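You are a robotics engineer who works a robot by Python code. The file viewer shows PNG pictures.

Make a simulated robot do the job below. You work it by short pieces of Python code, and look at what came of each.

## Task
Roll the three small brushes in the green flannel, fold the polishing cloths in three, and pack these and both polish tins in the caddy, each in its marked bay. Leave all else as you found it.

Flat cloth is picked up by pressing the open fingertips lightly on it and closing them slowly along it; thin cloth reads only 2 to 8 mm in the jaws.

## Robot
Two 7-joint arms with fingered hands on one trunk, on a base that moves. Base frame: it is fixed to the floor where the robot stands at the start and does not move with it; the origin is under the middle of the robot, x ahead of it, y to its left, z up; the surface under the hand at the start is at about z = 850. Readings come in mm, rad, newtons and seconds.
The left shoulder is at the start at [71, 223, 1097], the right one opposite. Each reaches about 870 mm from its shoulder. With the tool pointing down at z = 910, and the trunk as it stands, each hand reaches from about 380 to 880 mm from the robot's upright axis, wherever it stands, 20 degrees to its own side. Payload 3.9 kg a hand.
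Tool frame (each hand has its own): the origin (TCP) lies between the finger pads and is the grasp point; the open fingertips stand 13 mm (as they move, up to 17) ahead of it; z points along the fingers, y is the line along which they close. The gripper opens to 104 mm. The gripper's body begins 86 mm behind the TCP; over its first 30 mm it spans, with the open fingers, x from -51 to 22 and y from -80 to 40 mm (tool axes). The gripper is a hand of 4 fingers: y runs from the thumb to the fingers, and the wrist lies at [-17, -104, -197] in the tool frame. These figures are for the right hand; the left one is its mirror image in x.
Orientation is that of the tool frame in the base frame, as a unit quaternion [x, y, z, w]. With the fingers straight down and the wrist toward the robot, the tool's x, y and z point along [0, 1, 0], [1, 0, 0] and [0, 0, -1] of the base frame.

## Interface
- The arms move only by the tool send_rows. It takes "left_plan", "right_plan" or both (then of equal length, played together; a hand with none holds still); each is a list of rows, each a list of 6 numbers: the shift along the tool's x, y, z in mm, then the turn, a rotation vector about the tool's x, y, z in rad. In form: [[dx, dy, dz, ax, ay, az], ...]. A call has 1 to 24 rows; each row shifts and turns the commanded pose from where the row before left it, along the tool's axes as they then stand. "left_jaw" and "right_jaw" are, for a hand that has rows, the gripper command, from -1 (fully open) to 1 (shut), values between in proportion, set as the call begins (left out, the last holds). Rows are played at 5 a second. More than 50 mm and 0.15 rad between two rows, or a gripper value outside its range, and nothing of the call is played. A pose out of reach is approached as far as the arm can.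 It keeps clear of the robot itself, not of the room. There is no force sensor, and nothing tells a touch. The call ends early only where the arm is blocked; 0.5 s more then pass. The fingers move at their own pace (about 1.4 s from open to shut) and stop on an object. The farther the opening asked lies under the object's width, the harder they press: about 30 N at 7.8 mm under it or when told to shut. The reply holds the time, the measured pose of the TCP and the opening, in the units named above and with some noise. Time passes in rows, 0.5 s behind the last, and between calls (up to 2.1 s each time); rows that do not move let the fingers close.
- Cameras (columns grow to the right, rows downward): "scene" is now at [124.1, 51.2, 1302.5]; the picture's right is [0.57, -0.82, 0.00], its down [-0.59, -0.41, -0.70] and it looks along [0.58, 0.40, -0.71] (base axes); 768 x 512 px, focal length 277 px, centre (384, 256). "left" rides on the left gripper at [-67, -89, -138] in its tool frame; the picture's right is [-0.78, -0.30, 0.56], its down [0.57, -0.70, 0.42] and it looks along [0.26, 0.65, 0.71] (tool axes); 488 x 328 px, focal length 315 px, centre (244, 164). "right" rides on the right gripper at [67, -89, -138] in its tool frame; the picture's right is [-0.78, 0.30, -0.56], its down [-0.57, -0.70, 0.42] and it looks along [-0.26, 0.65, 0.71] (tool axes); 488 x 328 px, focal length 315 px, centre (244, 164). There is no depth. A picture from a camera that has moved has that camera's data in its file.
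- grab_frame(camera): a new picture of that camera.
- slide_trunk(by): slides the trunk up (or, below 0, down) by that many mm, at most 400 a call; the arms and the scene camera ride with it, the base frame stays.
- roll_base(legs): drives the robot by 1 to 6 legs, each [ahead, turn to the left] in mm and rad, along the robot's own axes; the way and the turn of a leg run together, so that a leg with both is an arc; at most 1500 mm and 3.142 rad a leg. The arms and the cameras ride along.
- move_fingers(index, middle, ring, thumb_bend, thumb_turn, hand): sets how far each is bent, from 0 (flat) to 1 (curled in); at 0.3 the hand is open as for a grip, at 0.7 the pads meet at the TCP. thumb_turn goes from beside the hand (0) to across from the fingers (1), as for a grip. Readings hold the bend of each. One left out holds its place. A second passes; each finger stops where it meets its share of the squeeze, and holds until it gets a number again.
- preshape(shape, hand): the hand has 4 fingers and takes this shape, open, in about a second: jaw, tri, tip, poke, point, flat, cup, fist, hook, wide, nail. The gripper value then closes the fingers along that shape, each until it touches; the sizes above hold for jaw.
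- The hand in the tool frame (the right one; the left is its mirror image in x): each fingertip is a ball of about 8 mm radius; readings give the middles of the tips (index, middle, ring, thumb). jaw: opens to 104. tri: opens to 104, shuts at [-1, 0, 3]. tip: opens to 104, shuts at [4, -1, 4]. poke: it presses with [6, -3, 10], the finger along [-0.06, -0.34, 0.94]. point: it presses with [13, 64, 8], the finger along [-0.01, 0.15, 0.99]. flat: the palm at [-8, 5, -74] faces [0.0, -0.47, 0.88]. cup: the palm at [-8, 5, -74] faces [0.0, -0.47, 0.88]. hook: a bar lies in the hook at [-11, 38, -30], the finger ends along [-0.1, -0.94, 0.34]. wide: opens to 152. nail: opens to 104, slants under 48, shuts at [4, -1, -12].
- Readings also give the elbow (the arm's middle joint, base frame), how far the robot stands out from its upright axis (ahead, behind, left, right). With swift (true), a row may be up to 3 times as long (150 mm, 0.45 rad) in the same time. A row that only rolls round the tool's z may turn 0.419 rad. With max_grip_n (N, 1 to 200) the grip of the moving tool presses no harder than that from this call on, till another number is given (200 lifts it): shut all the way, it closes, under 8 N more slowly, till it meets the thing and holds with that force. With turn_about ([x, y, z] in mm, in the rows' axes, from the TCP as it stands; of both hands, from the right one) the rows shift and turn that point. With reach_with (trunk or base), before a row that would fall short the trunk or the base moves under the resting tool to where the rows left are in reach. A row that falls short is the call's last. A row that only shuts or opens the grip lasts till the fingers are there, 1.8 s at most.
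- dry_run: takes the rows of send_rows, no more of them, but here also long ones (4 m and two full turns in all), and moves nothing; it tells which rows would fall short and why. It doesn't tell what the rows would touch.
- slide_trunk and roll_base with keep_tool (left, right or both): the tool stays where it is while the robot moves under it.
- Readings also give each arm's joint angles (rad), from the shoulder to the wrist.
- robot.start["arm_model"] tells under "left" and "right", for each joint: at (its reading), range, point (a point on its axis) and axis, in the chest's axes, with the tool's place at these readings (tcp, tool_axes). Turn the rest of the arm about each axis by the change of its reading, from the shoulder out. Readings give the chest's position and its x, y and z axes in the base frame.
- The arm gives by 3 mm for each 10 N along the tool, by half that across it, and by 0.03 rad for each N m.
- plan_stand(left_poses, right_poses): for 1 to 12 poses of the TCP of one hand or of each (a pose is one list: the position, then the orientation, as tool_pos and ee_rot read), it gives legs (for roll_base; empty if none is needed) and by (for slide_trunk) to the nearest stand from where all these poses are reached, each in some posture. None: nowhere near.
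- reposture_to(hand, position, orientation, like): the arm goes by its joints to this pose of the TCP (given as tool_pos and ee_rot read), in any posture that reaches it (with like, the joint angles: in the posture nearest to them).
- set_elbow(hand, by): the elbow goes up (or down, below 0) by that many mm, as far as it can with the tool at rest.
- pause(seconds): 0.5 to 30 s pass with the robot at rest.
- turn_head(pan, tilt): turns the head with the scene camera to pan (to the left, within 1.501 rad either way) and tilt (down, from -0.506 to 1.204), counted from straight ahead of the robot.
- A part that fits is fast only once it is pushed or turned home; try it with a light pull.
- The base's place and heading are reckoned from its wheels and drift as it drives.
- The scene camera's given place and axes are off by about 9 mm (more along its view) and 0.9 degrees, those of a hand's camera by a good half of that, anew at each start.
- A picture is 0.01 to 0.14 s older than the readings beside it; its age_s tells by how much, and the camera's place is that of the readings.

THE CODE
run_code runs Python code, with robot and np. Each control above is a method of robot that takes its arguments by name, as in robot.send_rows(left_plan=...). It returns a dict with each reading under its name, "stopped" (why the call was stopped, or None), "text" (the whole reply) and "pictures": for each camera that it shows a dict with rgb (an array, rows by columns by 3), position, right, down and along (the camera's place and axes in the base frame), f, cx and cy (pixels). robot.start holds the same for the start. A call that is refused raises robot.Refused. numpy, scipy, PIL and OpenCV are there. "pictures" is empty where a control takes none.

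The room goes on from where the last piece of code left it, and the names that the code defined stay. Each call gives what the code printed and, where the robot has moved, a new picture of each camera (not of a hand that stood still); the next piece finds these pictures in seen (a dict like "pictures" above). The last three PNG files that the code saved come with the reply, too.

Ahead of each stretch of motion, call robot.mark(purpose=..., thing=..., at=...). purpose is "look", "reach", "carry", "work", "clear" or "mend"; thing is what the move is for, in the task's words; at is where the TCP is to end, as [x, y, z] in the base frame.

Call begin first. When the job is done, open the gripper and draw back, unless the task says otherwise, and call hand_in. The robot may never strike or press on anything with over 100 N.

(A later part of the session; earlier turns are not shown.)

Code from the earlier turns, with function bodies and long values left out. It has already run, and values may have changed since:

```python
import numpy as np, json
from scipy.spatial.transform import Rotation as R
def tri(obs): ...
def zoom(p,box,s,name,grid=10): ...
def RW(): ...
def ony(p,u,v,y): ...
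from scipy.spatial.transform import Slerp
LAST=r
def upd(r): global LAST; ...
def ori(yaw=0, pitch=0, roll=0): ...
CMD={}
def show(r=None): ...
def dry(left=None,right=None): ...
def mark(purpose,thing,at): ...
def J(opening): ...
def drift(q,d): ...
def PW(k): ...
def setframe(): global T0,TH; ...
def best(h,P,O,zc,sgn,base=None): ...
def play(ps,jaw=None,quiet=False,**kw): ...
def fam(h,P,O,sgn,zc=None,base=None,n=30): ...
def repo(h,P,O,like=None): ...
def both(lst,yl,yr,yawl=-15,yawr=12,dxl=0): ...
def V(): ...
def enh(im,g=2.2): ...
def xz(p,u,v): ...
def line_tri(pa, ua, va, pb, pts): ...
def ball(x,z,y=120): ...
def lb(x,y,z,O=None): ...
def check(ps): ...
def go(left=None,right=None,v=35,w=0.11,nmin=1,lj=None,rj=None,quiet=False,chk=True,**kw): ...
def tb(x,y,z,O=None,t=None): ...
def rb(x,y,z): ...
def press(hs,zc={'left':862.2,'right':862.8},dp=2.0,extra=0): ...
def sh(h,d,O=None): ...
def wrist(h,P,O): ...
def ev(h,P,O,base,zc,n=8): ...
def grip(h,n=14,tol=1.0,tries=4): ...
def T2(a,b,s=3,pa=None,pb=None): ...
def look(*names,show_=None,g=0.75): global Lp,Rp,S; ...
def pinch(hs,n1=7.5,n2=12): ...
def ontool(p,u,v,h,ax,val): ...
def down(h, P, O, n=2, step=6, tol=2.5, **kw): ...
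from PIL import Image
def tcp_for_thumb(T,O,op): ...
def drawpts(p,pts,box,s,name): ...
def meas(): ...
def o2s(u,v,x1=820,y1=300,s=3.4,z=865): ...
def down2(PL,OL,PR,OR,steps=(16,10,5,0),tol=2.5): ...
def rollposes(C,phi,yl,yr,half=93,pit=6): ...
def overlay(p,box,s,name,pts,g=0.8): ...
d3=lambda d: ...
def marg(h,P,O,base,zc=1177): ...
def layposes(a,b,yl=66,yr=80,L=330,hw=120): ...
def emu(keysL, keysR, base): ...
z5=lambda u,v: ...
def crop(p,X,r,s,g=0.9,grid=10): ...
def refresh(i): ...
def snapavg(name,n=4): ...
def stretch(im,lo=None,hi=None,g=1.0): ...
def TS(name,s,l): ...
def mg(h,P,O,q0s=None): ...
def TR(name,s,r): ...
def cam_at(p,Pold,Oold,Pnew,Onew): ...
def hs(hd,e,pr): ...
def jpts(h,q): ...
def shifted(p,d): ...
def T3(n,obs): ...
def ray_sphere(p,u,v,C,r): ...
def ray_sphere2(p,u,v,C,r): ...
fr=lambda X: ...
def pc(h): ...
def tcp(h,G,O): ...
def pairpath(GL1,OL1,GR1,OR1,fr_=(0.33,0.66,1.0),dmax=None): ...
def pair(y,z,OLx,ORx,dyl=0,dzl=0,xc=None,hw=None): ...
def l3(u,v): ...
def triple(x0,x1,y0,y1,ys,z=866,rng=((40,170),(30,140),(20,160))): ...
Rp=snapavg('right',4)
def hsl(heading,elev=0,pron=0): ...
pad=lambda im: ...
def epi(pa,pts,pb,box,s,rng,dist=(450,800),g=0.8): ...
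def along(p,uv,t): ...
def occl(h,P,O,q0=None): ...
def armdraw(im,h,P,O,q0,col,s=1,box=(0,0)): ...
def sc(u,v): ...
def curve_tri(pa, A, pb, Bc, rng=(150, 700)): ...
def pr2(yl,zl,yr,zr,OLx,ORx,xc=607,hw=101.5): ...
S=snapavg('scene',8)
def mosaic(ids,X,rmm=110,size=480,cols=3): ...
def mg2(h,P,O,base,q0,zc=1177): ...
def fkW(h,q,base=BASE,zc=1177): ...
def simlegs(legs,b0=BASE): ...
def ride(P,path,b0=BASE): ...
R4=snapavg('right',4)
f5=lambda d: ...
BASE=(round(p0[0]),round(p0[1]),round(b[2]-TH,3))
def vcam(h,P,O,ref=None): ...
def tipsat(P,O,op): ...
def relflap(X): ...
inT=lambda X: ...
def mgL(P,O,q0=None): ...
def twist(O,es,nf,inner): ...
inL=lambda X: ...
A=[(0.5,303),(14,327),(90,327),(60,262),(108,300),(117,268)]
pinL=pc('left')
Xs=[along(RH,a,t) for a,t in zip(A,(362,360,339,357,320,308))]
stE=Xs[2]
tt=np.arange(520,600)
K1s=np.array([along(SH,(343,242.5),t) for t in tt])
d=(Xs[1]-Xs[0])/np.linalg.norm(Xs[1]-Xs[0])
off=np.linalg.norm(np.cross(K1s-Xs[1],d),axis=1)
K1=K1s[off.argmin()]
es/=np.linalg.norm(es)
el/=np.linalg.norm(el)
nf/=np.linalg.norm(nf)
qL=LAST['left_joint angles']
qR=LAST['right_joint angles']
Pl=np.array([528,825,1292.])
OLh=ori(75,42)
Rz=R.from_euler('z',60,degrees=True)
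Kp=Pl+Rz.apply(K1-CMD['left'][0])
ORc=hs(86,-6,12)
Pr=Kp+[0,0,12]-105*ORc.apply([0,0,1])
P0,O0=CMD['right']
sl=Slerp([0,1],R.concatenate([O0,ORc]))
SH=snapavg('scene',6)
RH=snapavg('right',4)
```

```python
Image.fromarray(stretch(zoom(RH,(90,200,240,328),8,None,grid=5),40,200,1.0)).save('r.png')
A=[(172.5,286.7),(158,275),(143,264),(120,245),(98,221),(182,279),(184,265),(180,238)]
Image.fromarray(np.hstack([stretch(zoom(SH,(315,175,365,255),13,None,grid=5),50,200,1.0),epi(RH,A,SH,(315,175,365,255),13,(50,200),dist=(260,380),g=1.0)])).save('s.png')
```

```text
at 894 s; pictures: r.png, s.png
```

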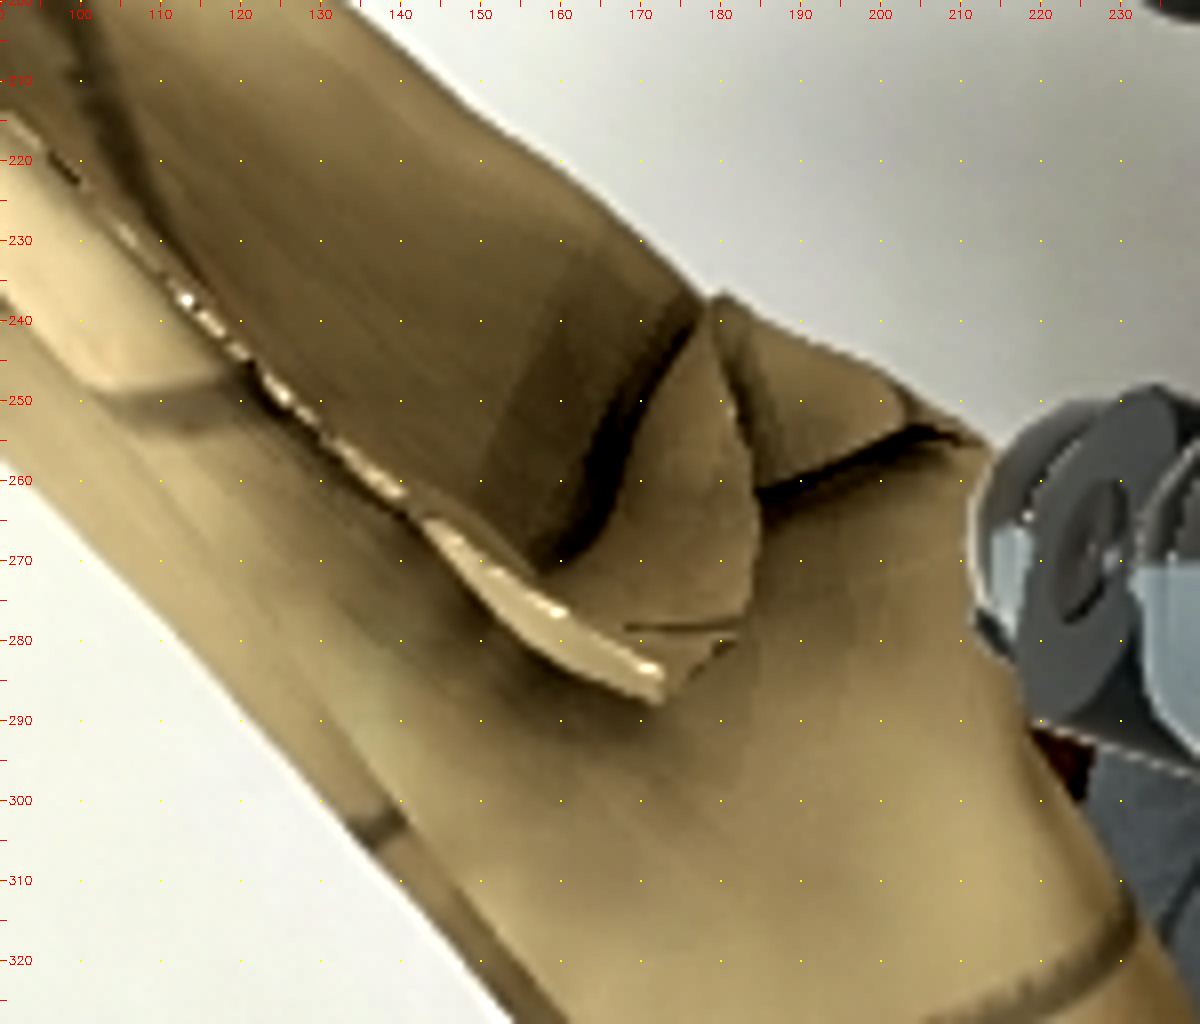

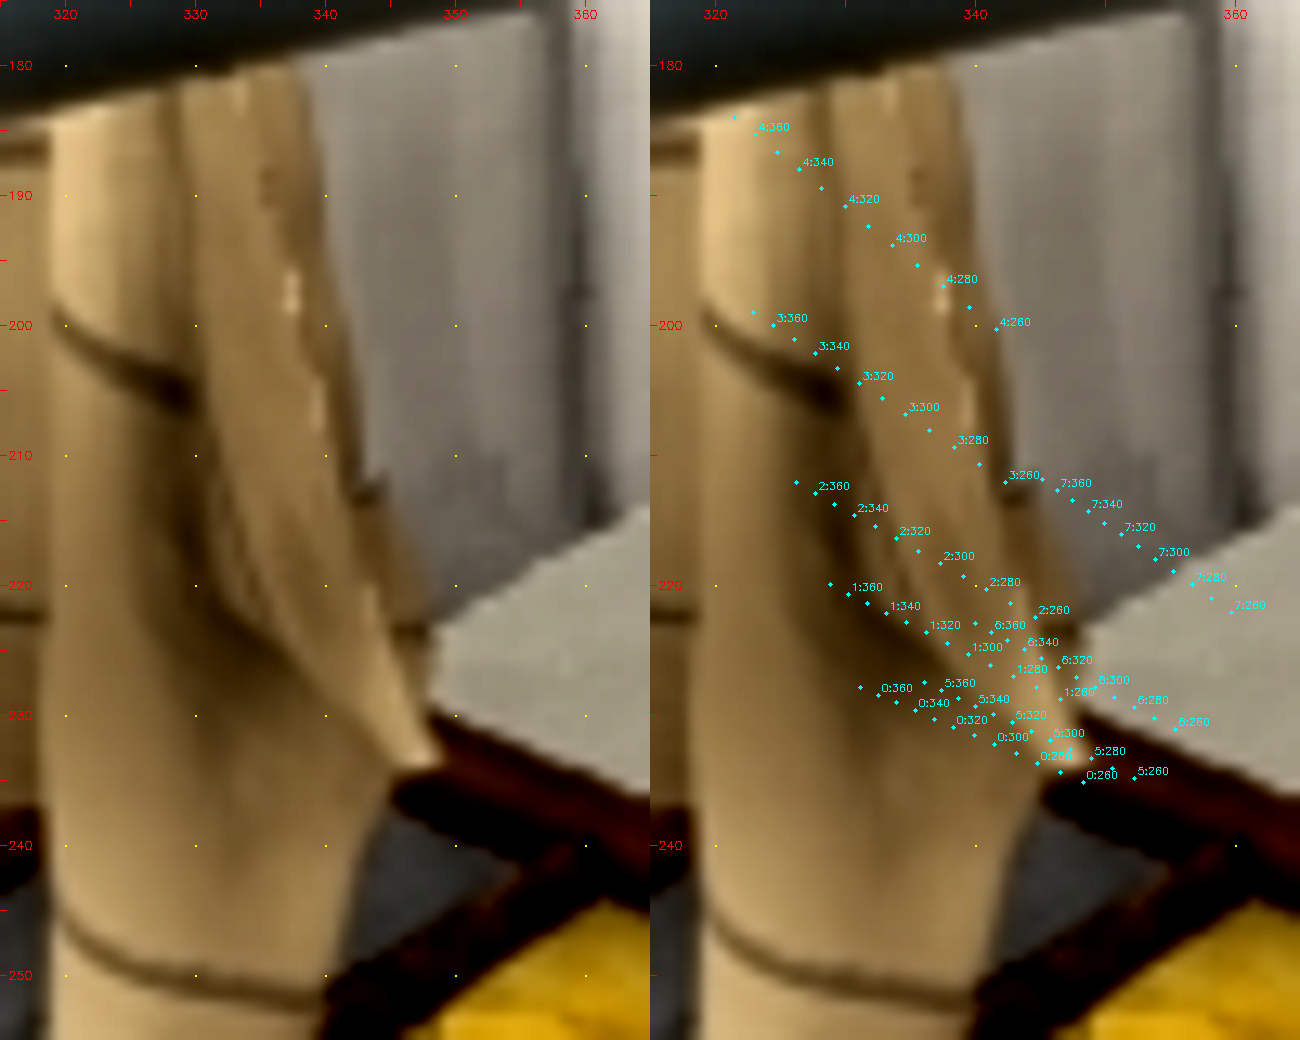

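```python
K1,e=tri([(RH,172.5,283.7),(SH,349,233.7)]); print(K1.round(1),e)
Es=np.array([along(RH,a,t) for a,t in (((158,275),263),((143,264),266),((120,245),273),((98,221),280))]); print(Es.round(1))
El=np.array([along(RH,a,t) for a,t in (((173,287.5),278),((182,279),304))]); print(El.round(1),np.linalg.norm(El-K1,axis=1))
es=Es[1]-K1; es/=np.linalg.norm(es); el=El[0]-K1; el/=np.linalg.norm(el); nf=np.cross(es,el); nf/=np.linalg.norm(nf); print(es.round(2),el.round(2),nf.round(2),np.degrees(np.arccos(es@el)))
print('pinch to pinch',np.linalg.norm(K1+14*es+14*el-pc('left')))
qR=LAST['right_joint angles']
for a in ((86,-6,12),(78,-10,12),(70,-10,5),(78,-18,20),(78,-10,-5)):
    O=hs(*a); print(a,twist(O,es,nf,1),O.inv().apply(es).round(2),O.inv().apply(el).round(2),mg2('right',K1,O,BASE,qR))
```

```text
[ 497.4  730.7 1102.6] [array([-0.1, -0.9]), array([-0.1,  0.3])]
[[ 496.9  737.2 1113.5]
 [ 497.9  743.7 1126.5]
 [ 500.7  754.4 1147.9]
 [ 505.7  762.2 1172.8]]
[[ 501.9  745.7 1094.5]
 [ 521.1  763.5 1085.3]] [17.60611858 44.00586026]
[0.02 0.48 0.88] [ 0.26  0.85 -0.46] [-0.97  0.23 -0.11] 89.82986439070721
pinch to pinch 196.58179440922063
(86, -6, 12) (12, 24) [0.91 0.18 0.38] [-0.4   0.12  0.91] [(np.float64(0.16), [0.0, -0.2, -0.2, 2.1, -0.7, -0.6, 1.7], [214.0, 305.0, 899.0])]
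(78, -10, 12) (7, 18) [0.94 0.12 0.31] [-0.31  0.01  0.95] [(np.float64(0.04), [0.1, -0.4, -0.2, 2.0, -1.0, -0.7, 1.8], [185.0, 327.0, 911.0])]
(70, -10, 5) (6, 17) [ 0.95 -0.06  0.3 ] [-0.3  -0.07  0.95] [(np.float64(0.03), [0.1, -0.4, -0.3, 2.0, -1.2, -0.8, 2.0], [189.0, 339.0, 915.0])]
(78, -18, 20) (15, 11) [0.95 0.26 0.18] [-0.18  0.01  0.98] [(np.float64(0.2), [0.1, -0.2, -0.3, 2.1, -0.8, -0.8, 1.6], [230.0, 318.0, 900.0])]
(78, -10, -5) (11, 18) [ 0.94 -0.16  0.31] [-0.29  0.1   0.95] [(np.float64(0.03), [0.1, -0.4, -0.2, 2.1, -0.9, -0.9, 1.9], [193.0, 345.0, 916.0])]
at 894 s; pictures: none, as the robot has not moved
```

```python
ORc=hs(86,-15,14); print(twist(ORc,es,nf,1))
G=K1+15*es+14*el; PRg=G-ORc.apply([-1.5,-1,3.5])-[0.5,1.5,0.3]; print(G.round(1),PRg.round(1))
mark('reach','beige polishing cloth',PRg)
go(right=[(PRg-ORc.apply([0,0,35]),ORc),(PRg,ORc)],v=16,w=0.08)
look('right','scene')
pp={'K1':K1,'G':G,'s0':Es[0],'s1':Es[1],'l0':El[0]}
overlay(Rp,(130,130,330,320),5,'r.png',pp)
overlay(S,(310,190,400,270),11,'s.png',pp)
```

```text
(15, 15)
[ 501.3  749.8 1109.3] [ 501.2  745.3 1111.6]
left [ 526.6  824.7 1292.6] ypr [75.3 41.9  0. ] err [-1.4 -0.3  0.6] open 0.2 tri bend [0.69, 0.72, 1.0, 0.7, 1.0] 
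    q [ 2.02  0.23 -1.52  1.05  0.69 -1.49  1.6 ] elb [ 111.  653. 1309.]
right [ 501.6  745.5 1110.4] ypr [39.7 42.  69.7] err [ 0.5  0.2 -1.2] open 27.8 tri bend [0.6, 0.59, 0.95, 0.6, 1.0] 
    q [ 0.23  0.2  -0.36  2.08 -0.6  -0.96  1.93] elb [346. 287. 903.]
t 896.7 base [ 30. 292.] 1.006 chest z 1177.4
at 897 s; pictures: scene, right, r.png, s.png
```

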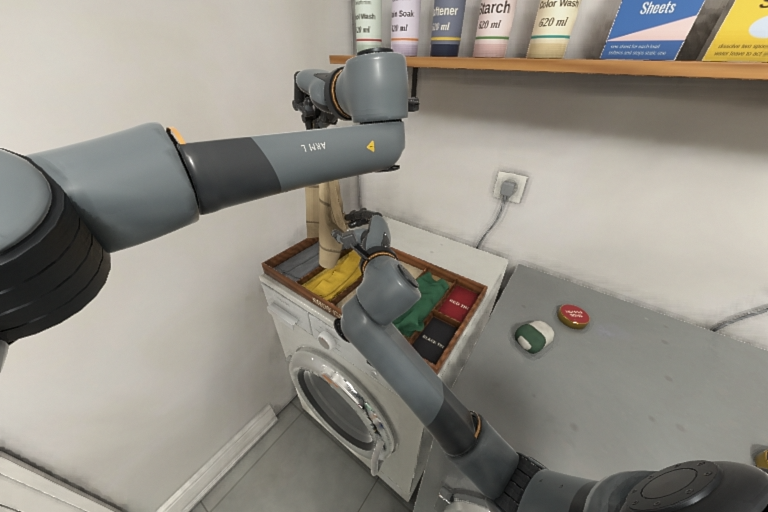

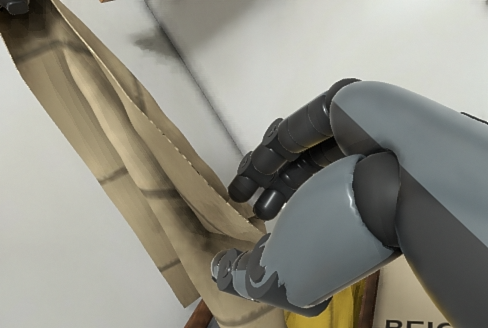

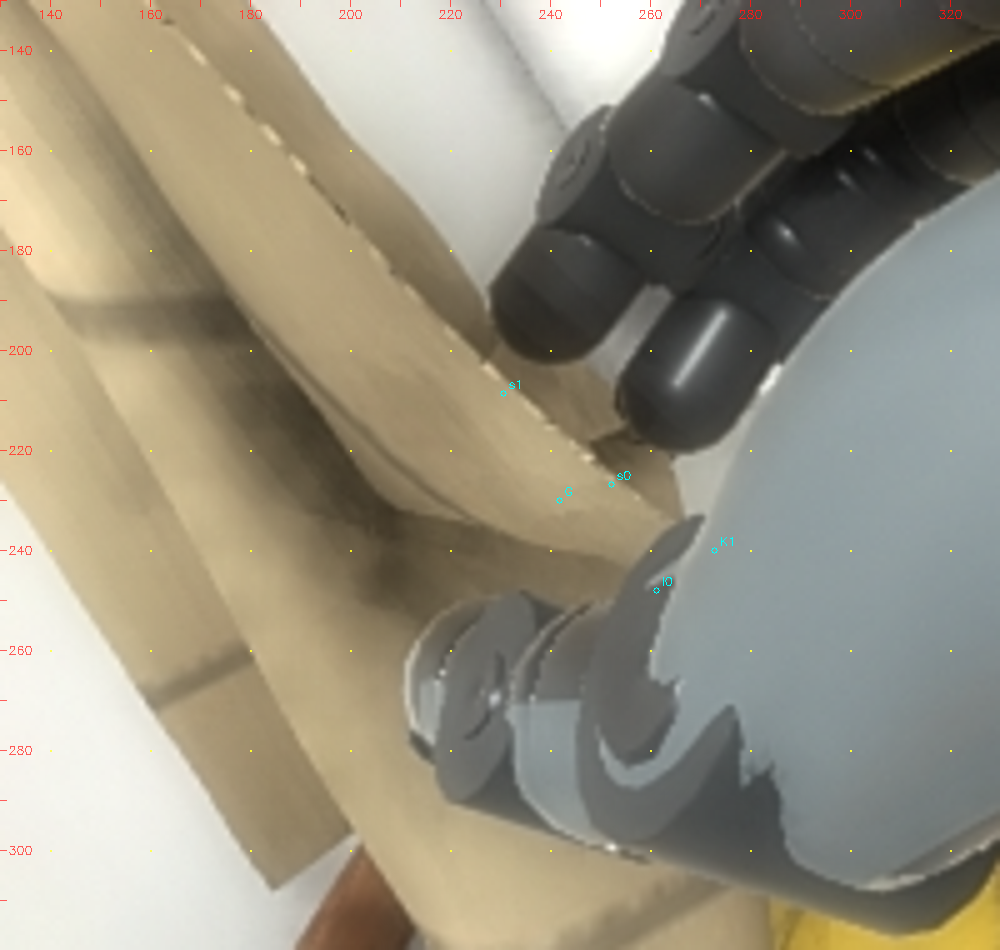

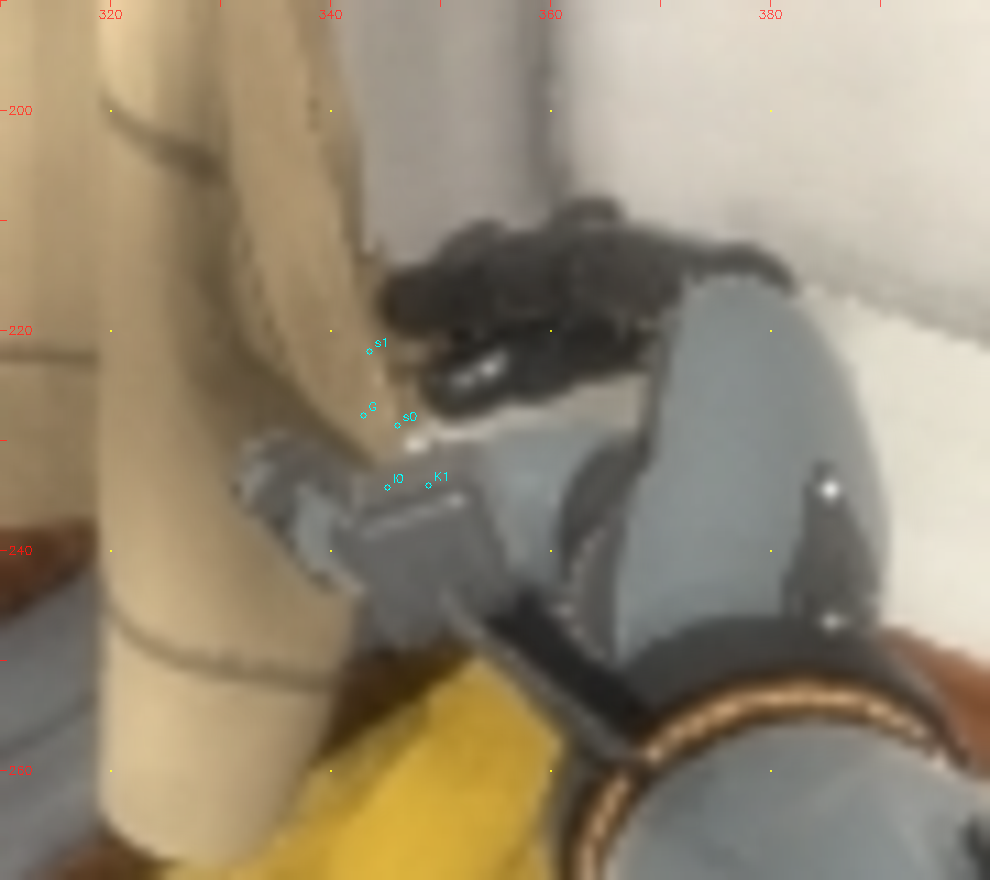

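```python
grip('right',15)
look('right'); Image.fromarray(enh(zoom(Rp,(130,130,330,320),5,None),0.8)).save('z.png')
mark('work','beige polishing cloth',CMD['right'][0])
r=upd(robot.set_elbow(hand='right',by=140)); print(r['stopped']); show()
```

```text
open 0.0 [0.68, 0.71, 0.95, 0.7, 1.0] 898.4
None
left [ 526.6  825.  1293. ] ypr [75.3 41.9  0. ] err [-1.4 -0.   1. ] open 0.2 tri bend [0.69, 0.72, 1.0, 0.7, 1.0] 
    q [ 2.02  0.23 -1.52  1.05  0.69 -1.49  1.6 ] elb [ 108.  655. 1308.]
right [ 502.   745.4 1110.7] ypr [39.2 41.7 69.8] err [ 0.9  0.1 -0.9] open 0.0 tri bend [0.7, 0.71, 1.0, 0.7, 1.0] 
    q [ 0.55  0.98 -0.8   2.14 -0.39 -1.21  2.68] elb [ 521.  244. 1046.]
t 900.1 base [ 30. 292.] 1.006 chest z 1177.4
at 900 s; pictures: scene, right, r.png, z.png
```

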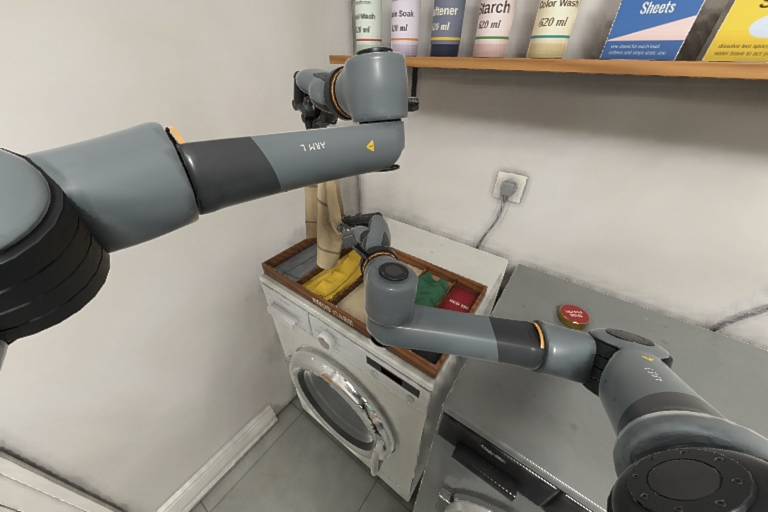

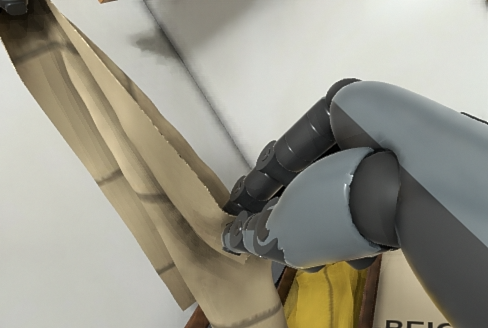

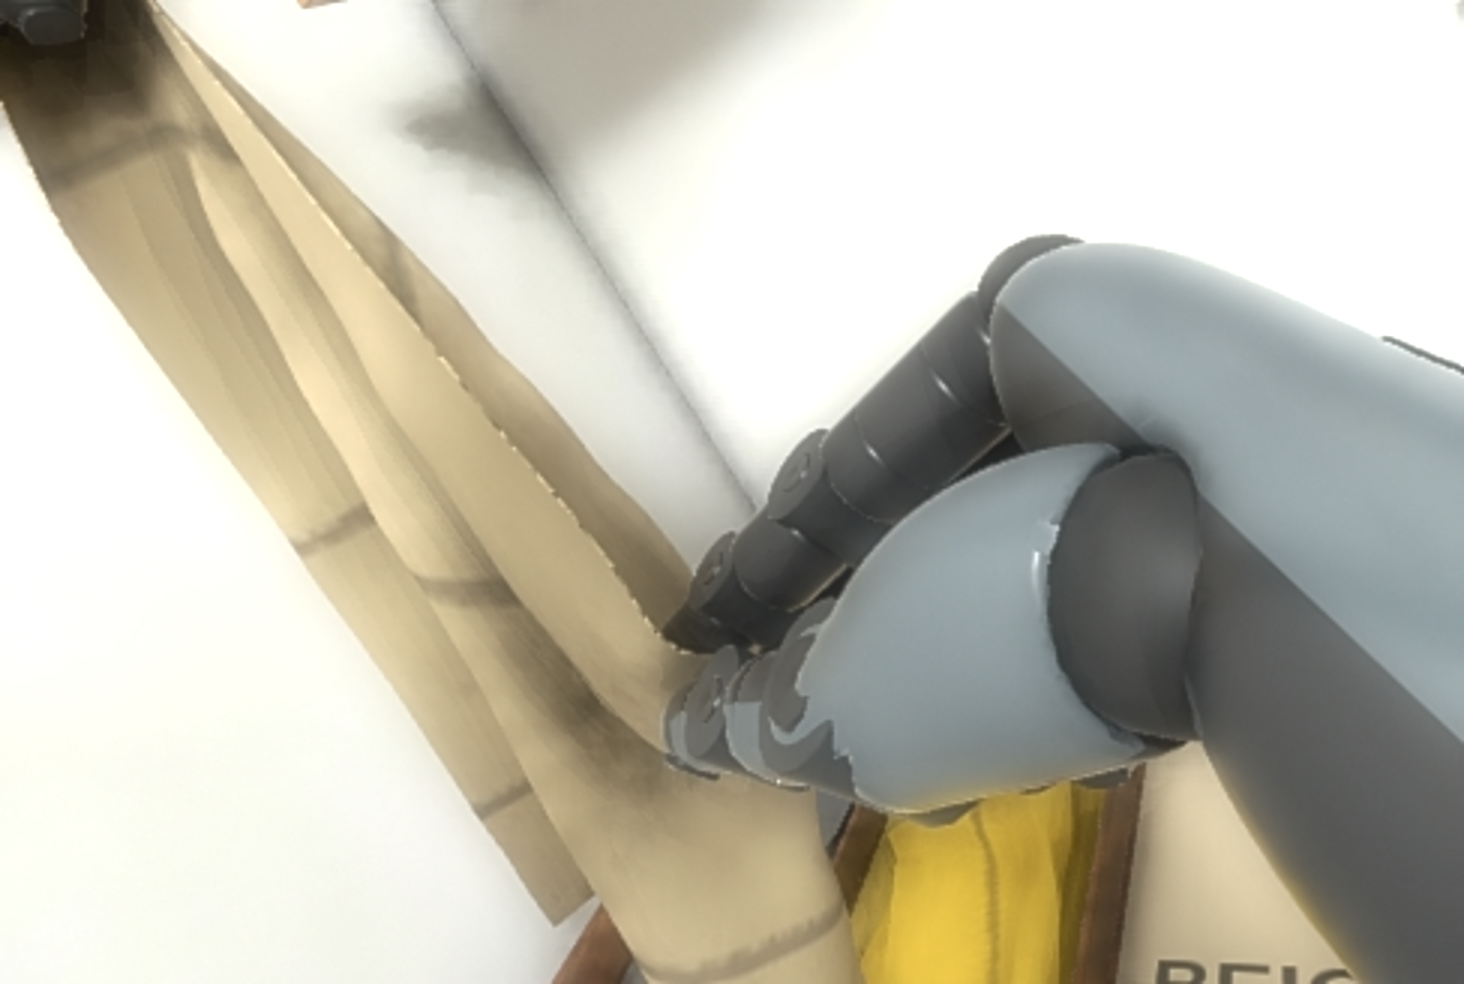

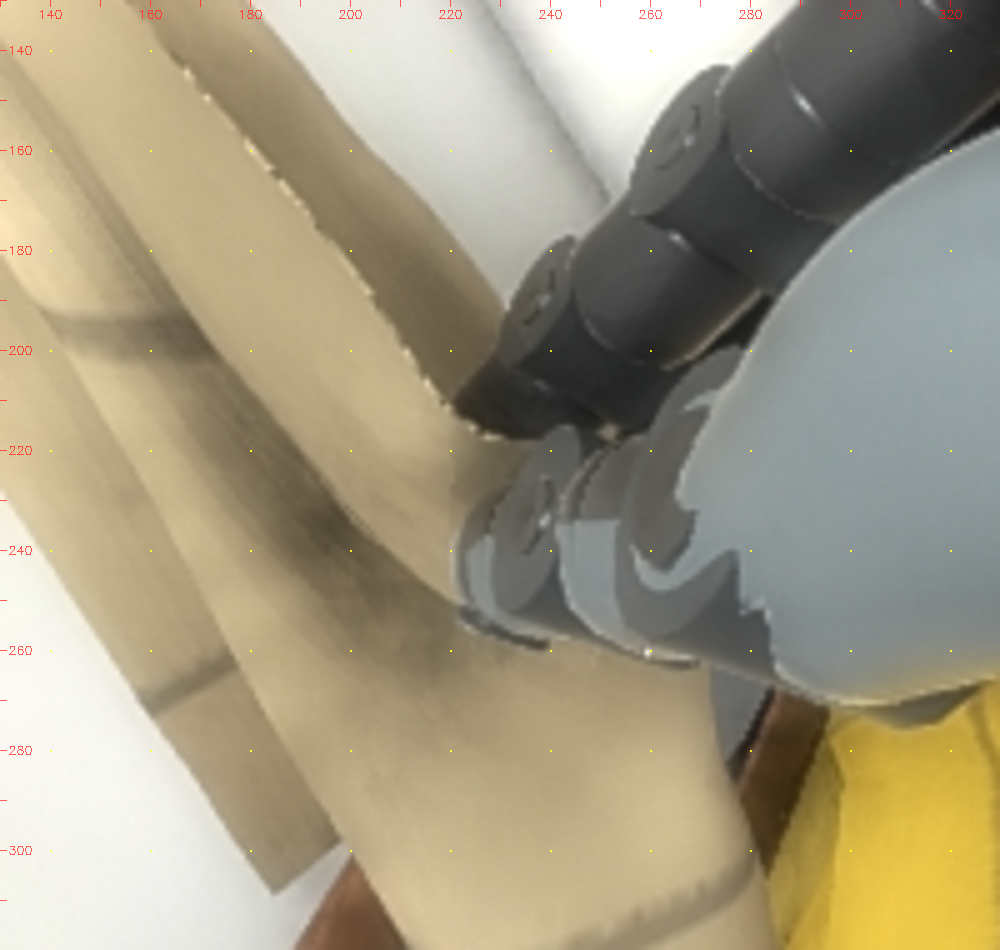

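```python
print(pc('left').round(),pc('right').round(),np.linalg.norm(pc('left')-pc('right')))
OLx=ori(28,42); ORx=ori(80,8,6)
kl,kr=pairpath((522,668,1215),OLx,(724,668,1215),ORx,fr_=(0.2,0.4,0.6,0.8,1.0))
for (a,A_),(b,B_) in zip(kl,kr):
    cl=a+A_.apply([-67,-89,-138]); cr=b+B_.apply([67,-89,-138]); wl=a+A_.apply([17,-104,-197]); wr=b+B_.apply([-17,-104,-197])
    print(a.round(),b.round(),'cam-cam',np.linalg.norm(cl-cr).round(),'wl-cr',np.linalg.norm(wl-cr).round(),'wr',wr.round())
dry(kl,kr)
```

```text
[ 526.  826. 1288.] [ 499.  748. 1108.] 197.4912526000694
[ 516.  801. 1295.] [ 557.  723. 1116.] cam-cam 148.0 wl-cr 175.0 wr [ 483.  516. 1155.]
[ 506.  772. 1287.] [ 610.  705. 1131.] cam-cam 114.0 wl-cr 200.0 wr [ 570.  497. 1203.]
[ 502.  739. 1270.] [ 657.  691. 1155.] cam-cam 144.0 wl-cr 246.0 wr [ 644.  497. 1264.]
[ 507.  703. 1247.] [ 695.  680. 1185.] cam-cam 201.0 wl-cr 292.0 wr [ 701.  511. 1331.]
[ 523.  666. 1219.] [ 723.  670. 1219.] cam-cam 256.0 wl-cr 326.0 wr [ 735.  536. 1397.]
every row is in reach
at 900 s; pictures: scene
```

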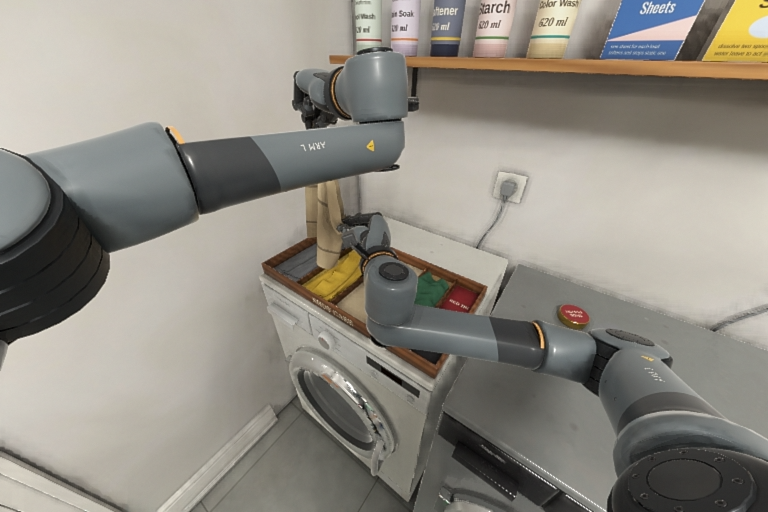

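```python
kl,kr=pairpath((518,668,1212),OLx,(720,668,1212),ORx,fr_=(0.2,0.4,0.6,0.8,1.0))
mark('work','beige polishing cloth',kr[-1][0])
go(left=kl,right=kr,v=18,w=0.09)
```

```text
left [ 517.4  666.  1216.4] ypr [28.1 42.1 -0.1] err [-1.1 -0.   0.1] open 0.2 tri bend [0.7, 0.72, 1.0, 0.7, 1.0] 
    q [ 1.78  0.62 -1.43  1.87  0.38 -1.05  1.65] elb [  10.  738. 1281.]
right [ 718.1  670.1 1214.8] ypr [79.7  8.   6.1] err [-0.7 -0.1 -1.2] open 0.0 tri bend [0.7, 0.71, 1.0, 0.7, 1.0] 
    q [ 1.51  1.38 -1.04  1.25  1.89 -1.18 -0.09] elb [ 543.  260. 1274.]
t 904.7 base [ 30. 292.] 1.006 chest z 1177.5
at 905 s; pictures: scene, right, left
```

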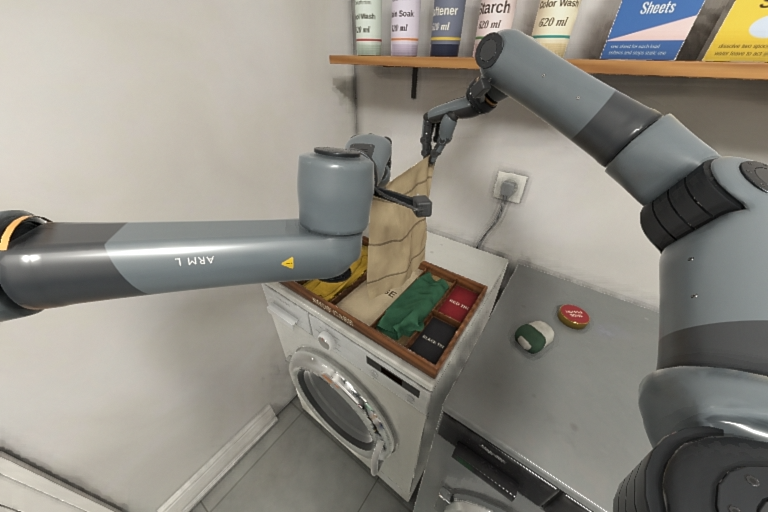

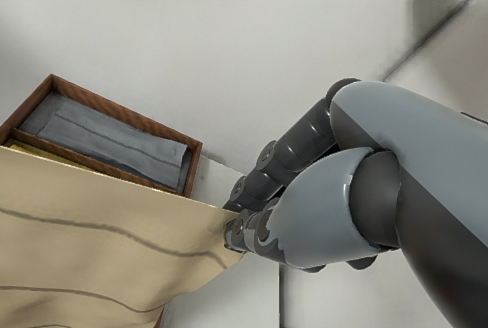

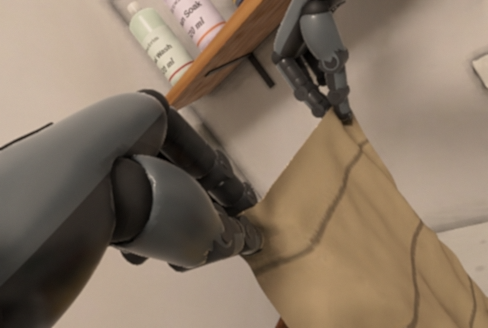

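```python
SH=snapavg('scene',6); RH=snapavg('right',4); LH=snapavg('left',4); look('right','left')
Image.fromarray(stretch(zoom(SH,(320,130,500,350),5.5,None,grid=5),30,235,1.0)).save('s.png')
```

```text
at 906 s; pictures: r.png, l.png, s.png
```

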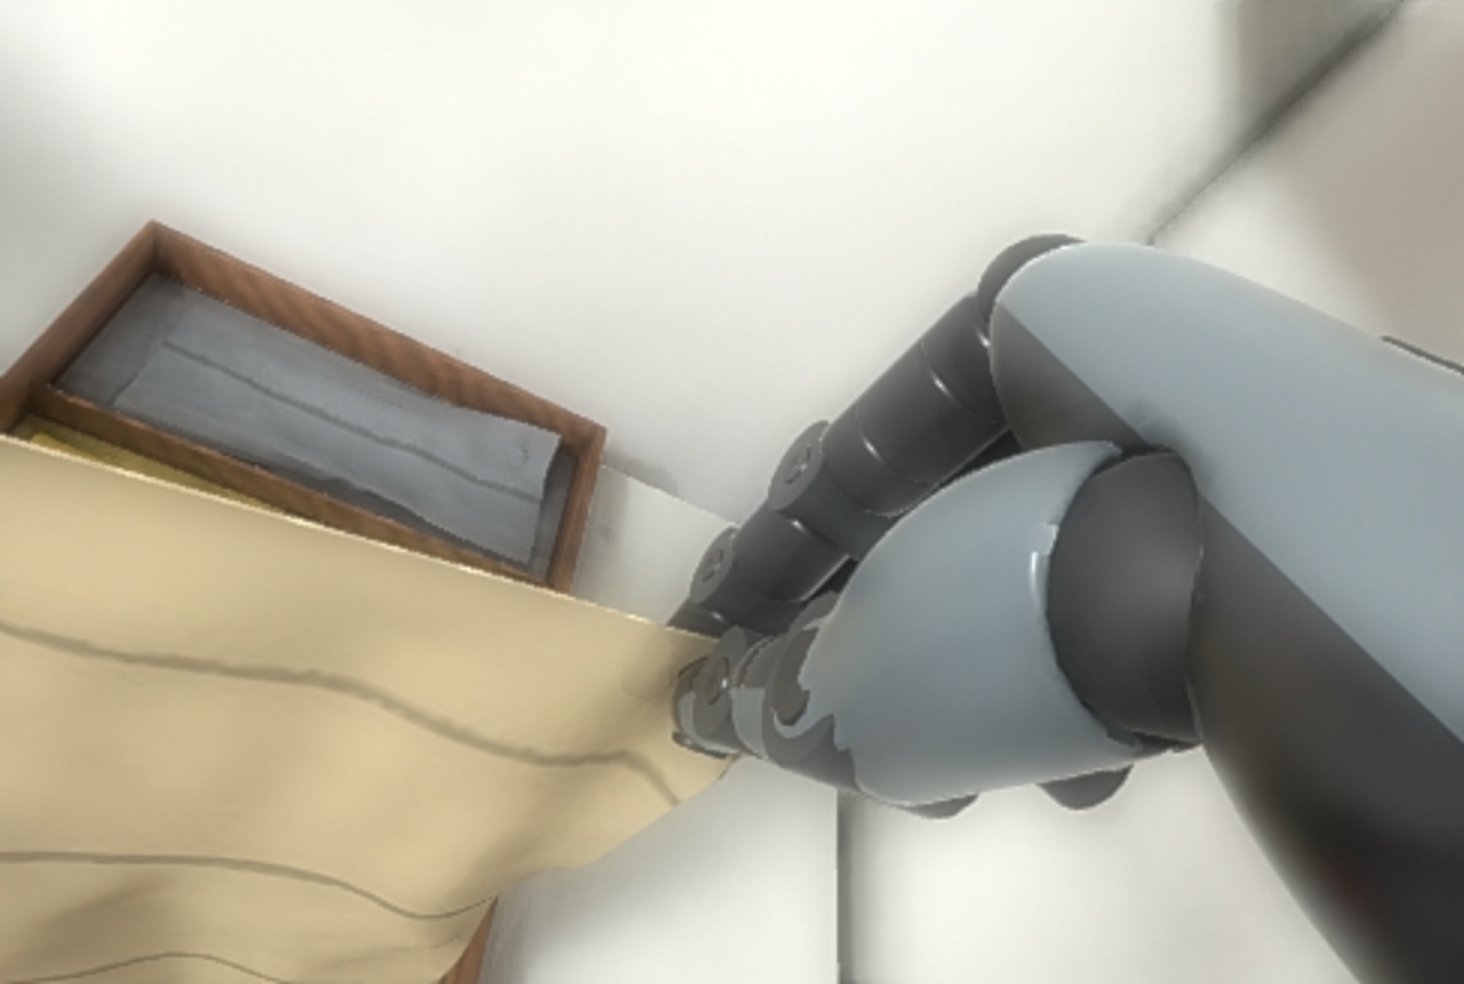

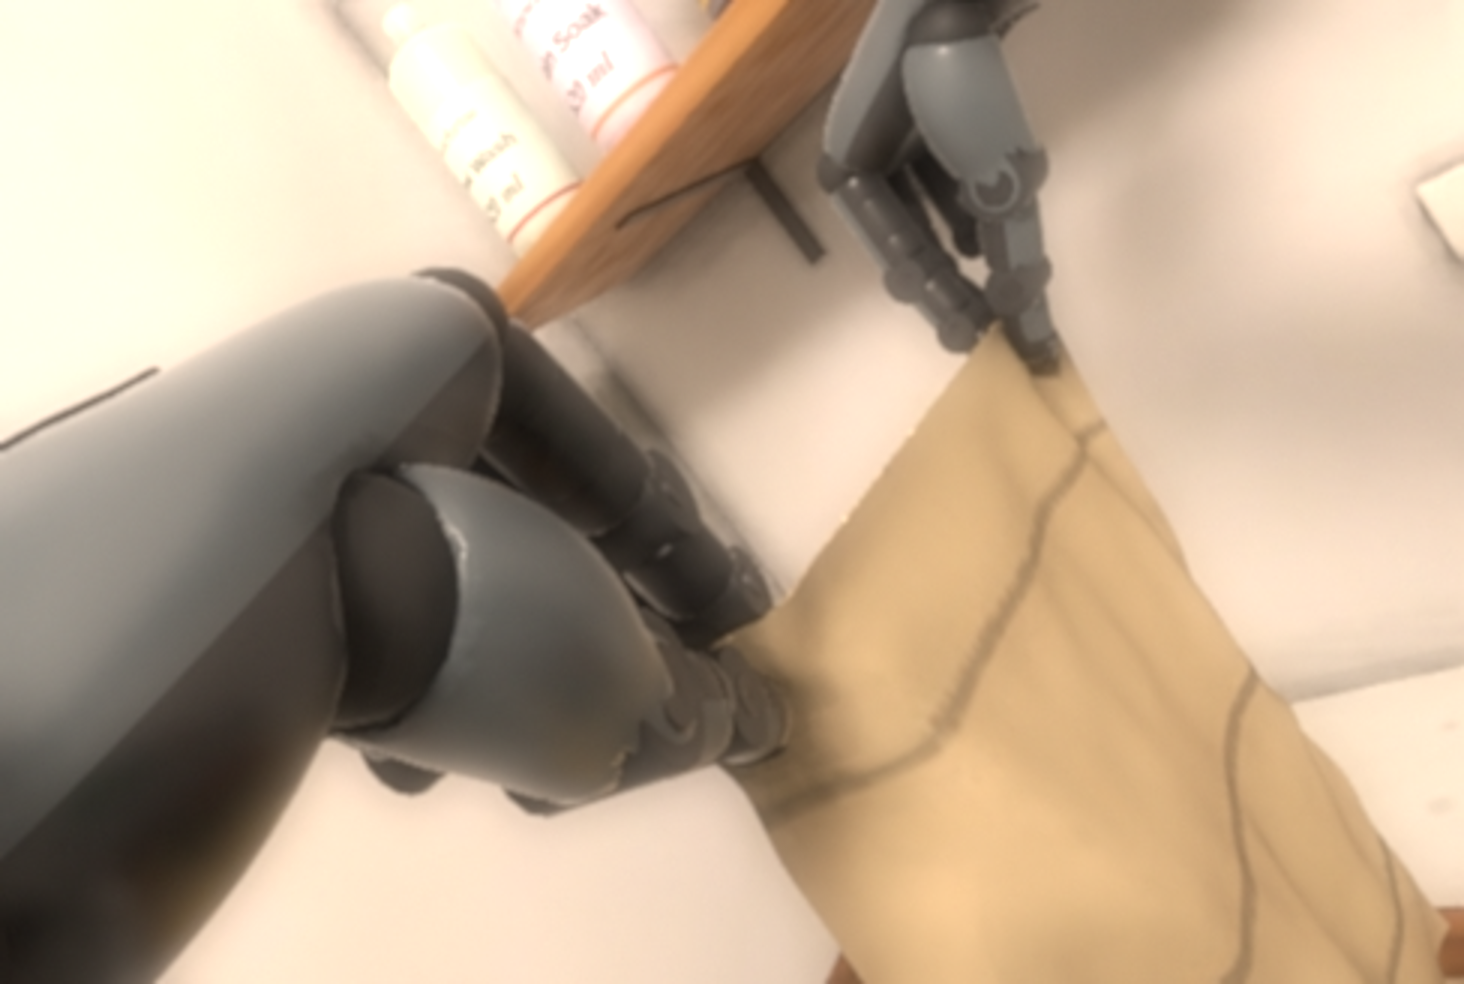

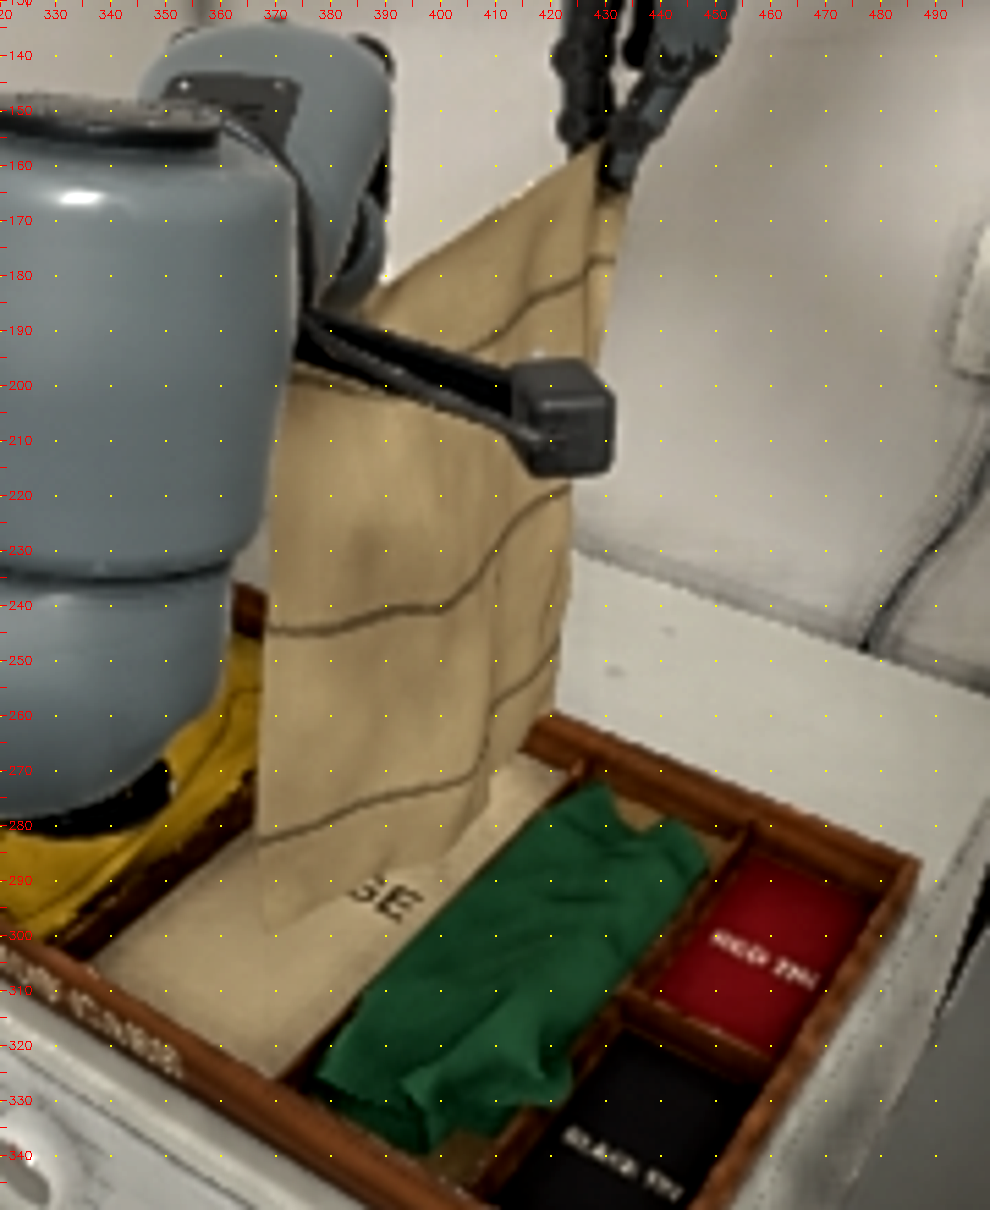

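```python
for o in ([(LH,368,141),(SH,432,177),(RH,225,268)],[(LH,418,223),(SH,423,218),(RH,165,300)],[(LH,462,280),(SH,421.3,247)],[(LH,481,311),(SH,420.5,258.5)]):
    X,e=tri(o); print(X.round(),e)
# near edge: plane x from the left cam's silhouette
N=curve_tri(SH,[(371,198),(368,244),(366.5,283),(368.5,299.5)],LH,[(243,256),(257,275),(278,311),(287,328),(330,400),(400,520),(470,640)],rng=(450,800))
print('middle stripe'); M=curve_tri(RH,[(0,285.5),(40,285.5),(80,288),(110,294),(135,305),(150,304)],SH,[(368,244),(378,245),(390,241),(400,241),(406,235),(412,225),(423,218)],rng=(200,500))
print('low stripe'); M2=curve_tri(RH,[(5,326),(35,321),(62,318),(80,322),(95,327)],SH,[(366.5,283),(377,280),(385,276),(404,272),(408,266),(409,258),(416,253),(421,247)],rng=(250,600))
Image.fromarray(stretch(zoom(SH,(355,230,455,345),10,None,grid=5),40,200,1.0)).save('s.png')
```

```text
[ 729.  669. 1170.] [array([ 0.5, -1.2]), array([-0.5,  0.4]), array([ 0.2, -0.1])]
[ 725.  678. 1060.] [array([-1.8, -0.2]), array([-0. ,  0.2]), array([-0.1,  1.8])]
[739. 679. 961.] [array([-0.3,  0.2]), array([ 0.1, -0. ])]
[711. 667. 942.] [array([ 1.6, -0.8]), array([-0.7, -0. ])]
(371, 198) [ 519.9  689.3 1185.7] 0.2
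(368, 244) [ 499.4  682.5 1096.2] 0.3
(366.5, 283) [ 474.5  668.9 1017.5] 0.7
(368.5, 299.5) [464.9 656.9 984.4] 8.6
middle stripe
(0, 285.5) [ 607.   653.6 1083.3] 0.0
(40, 285.5) [ 628.9  659.2 1083.7] 0.0
(80, 288) [ 654.2  665.4 1079. ] 0.1
(110, 294) [ 676.8  668.  1074.1] 0.1
(135, 305) [ 697.6  663.8 1076.5] 0.1
(150, 304) [ 710.8  669.7 1068.9] 0.3
low stripe
(5, 326) [613.5 649.2 996.5] 0.0
(35, 321) [632.6 659.3 987.2] 0.0
(62, 318) [653.9 680.8 926.9] 0.0
(80, 322) [669.8 668.8 975.6] 0.1
(95, 327) [684.8 667.  976.5] 0.1
at 906 s; pictures: s.png
```

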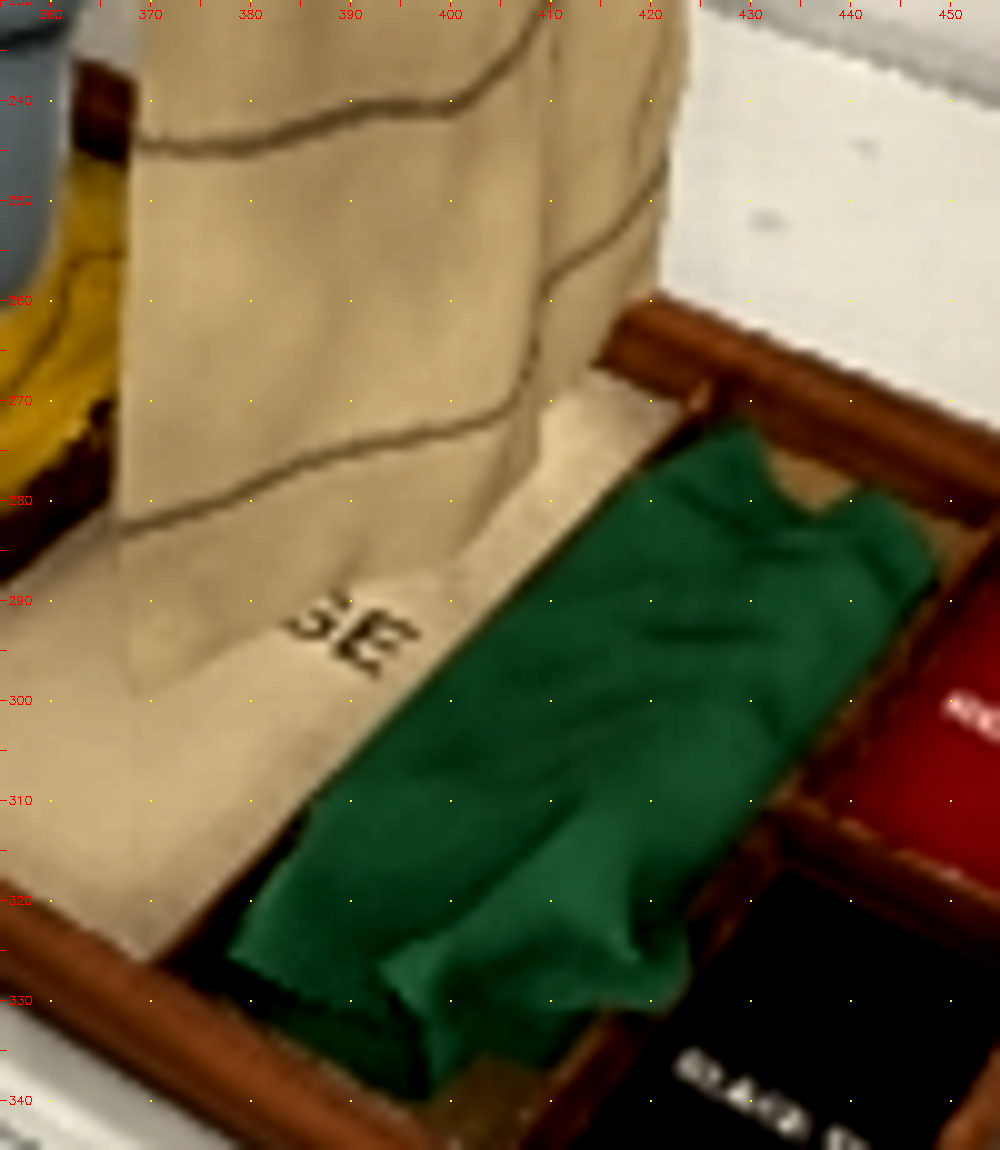

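```python
print(R4['position'].round())
for uv in ((0,134),(20,137),(50,145),(80,151),(120,158),(150,163),(180,173)):
    print(uv,[ony(R4,*uv,y).round().tolist() for y in (625,640,655,662)])
print(LH['position'].round())
for uv in ((366.5,283),(368.5,299.5),(385,289),(399,286),(408,276),(410,269),(420.5,258.5)):
    print(uv,[ony(SH,*uv,y).round().tolist() for y in (650,665,680,690)])
```

```text
[ 526.  432. 1136.]
(0, 134) [[557.0, 625.0, 924.0], [560.0, 640.0, 908.0], [562.0, 655.0, 891.0], [563.0, 662.0, 883.0]]
(20, 137) [[569.0, 625.0, 924.0], [573.0, 640.0, 908.0], [576.0, 655.0, 891.0], [577.0, 662.0, 884.0]]
(50, 145) [[590.0, 625.0, 921.0], [595.0, 640.0, 904.0], [600.0, 655.0, 887.0], [602.0, 662.0, 879.0]]
(80, 151) [[613.0, 625.0, 919.0], [620.0, 640.0, 902.0], [626.0, 655.0, 885.0], [629.0, 662.0, 878.0]]
(120, 158) [[648.0, 625.0, 918.0], [658.0, 640.0, 901.0], [667.0, 655.0, 884.0], [672.0, 662.0, 876.0]]
(150, 163) [[679.0, 625.0, 917.0], [691.0, 640.0, 900.0], [703.0, 655.0, 883.0], [708.0, 662.0, 876.0]]
(180, 173) [[720.0, 625.0, 908.0], [735.0, 640.0, 891.0], [750.0, 655.0, 873.0], [757.0, 662.0, 865.0]]
[ 404.  527. 1263.]
(366.5, 283) [[451.0, 650.0, 1044.0], [470.0, 665.0, 1023.0], [488.0, 680.0, 1002.0], [500.0, 690.0, 988.0]]
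(368.5, 299.5) [[456.0, 650.0, 995.0], [475.0, 665.0, 972.0], [494.0, 680.0, 948.0], [506.0, 690.0, 932.0]]
(385, 289) [[516.0, 650.0, 980.0], [538.0, 665.0, 956.0], [560.0, 680.0, 931.0], [575.0, 690.0, 915.0]]
(399, 286) [[576.0, 650.0, 945.0], [602.0, 665.0, 919.0], [628.0, 680.0, 892.0], [645.0, 690.0, 875.0]]
(408, 276) [[619.0, 650.0, 949.0], [647.0, 665.0, 923.0], [675.0, 680.0, 896.0], [693.0, 690.0, 879.0]]
(410, 269) [[626.0, 650.0, 967.0], [654.0, 665.0, 942.0], [683.0, 680.0, 916.0], [702.0, 690.0, 900.0]]
(420.5, 258.5) [[680.0, 650.0, 968.0], [712.0, 665.0, 943.0], [743.0, 680.0, 918.0], [764.0, 690.0, 901.0]]
at 906 s; pictures: none, as the robot has not moved
```

```python
OLx=ori(22,42); ORx=ori(80,4,6)
def bp(y,z,OL=None,OR=None,xc=622,dl=(-4,-12),dr=(3,4),hw=99.5):
    OL=OL or OLx; OR=OR or ORx
    return (tcp('left',(xc-hw,y+dl[0],z+dl[1]),OL),OL),(tcp('right',(xc+hw,y+dr[0],z+dr[1]),OR),OR)
def run(ws,v=14,**kw):
    go(left=[w[0] for w in ws],right=[w[1] for w in ws],v=v,**kw)
w=bp(598,1190,xc=616)
mark('work','beige polishing cloth',w[1][0])
run([w],v=11)
```

```text
left [ 515.8  591.3 1182.6] ypr [22.2 42.1  0.1] err [-1.  -0.7  0.3] open 0.2 tri bend [0.7, 0.71, 1.0, 0.7, 1.0] 
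    q [ 1.77  0.55 -1.47  1.96  0.29 -1.09  1.73] elb [  31.  731. 1271.]
right [ 714.   602.9 1196.3] ypr [79.9  4.1  5.9] err [-0.3 -0.6 -1.6] open 0.0 tri bend [0.7, 0.71, 1.0, 0.7, 1.0] 
    q [ 1.42  1.58 -1.02  1.44  1.97 -1.21 -0.1 ] elb [ 540.  203. 1273.]
t 908.6 base [ 30. 292.] 1.006 chest z 1177.2
at 909 s; pictures: scene, right, left
```

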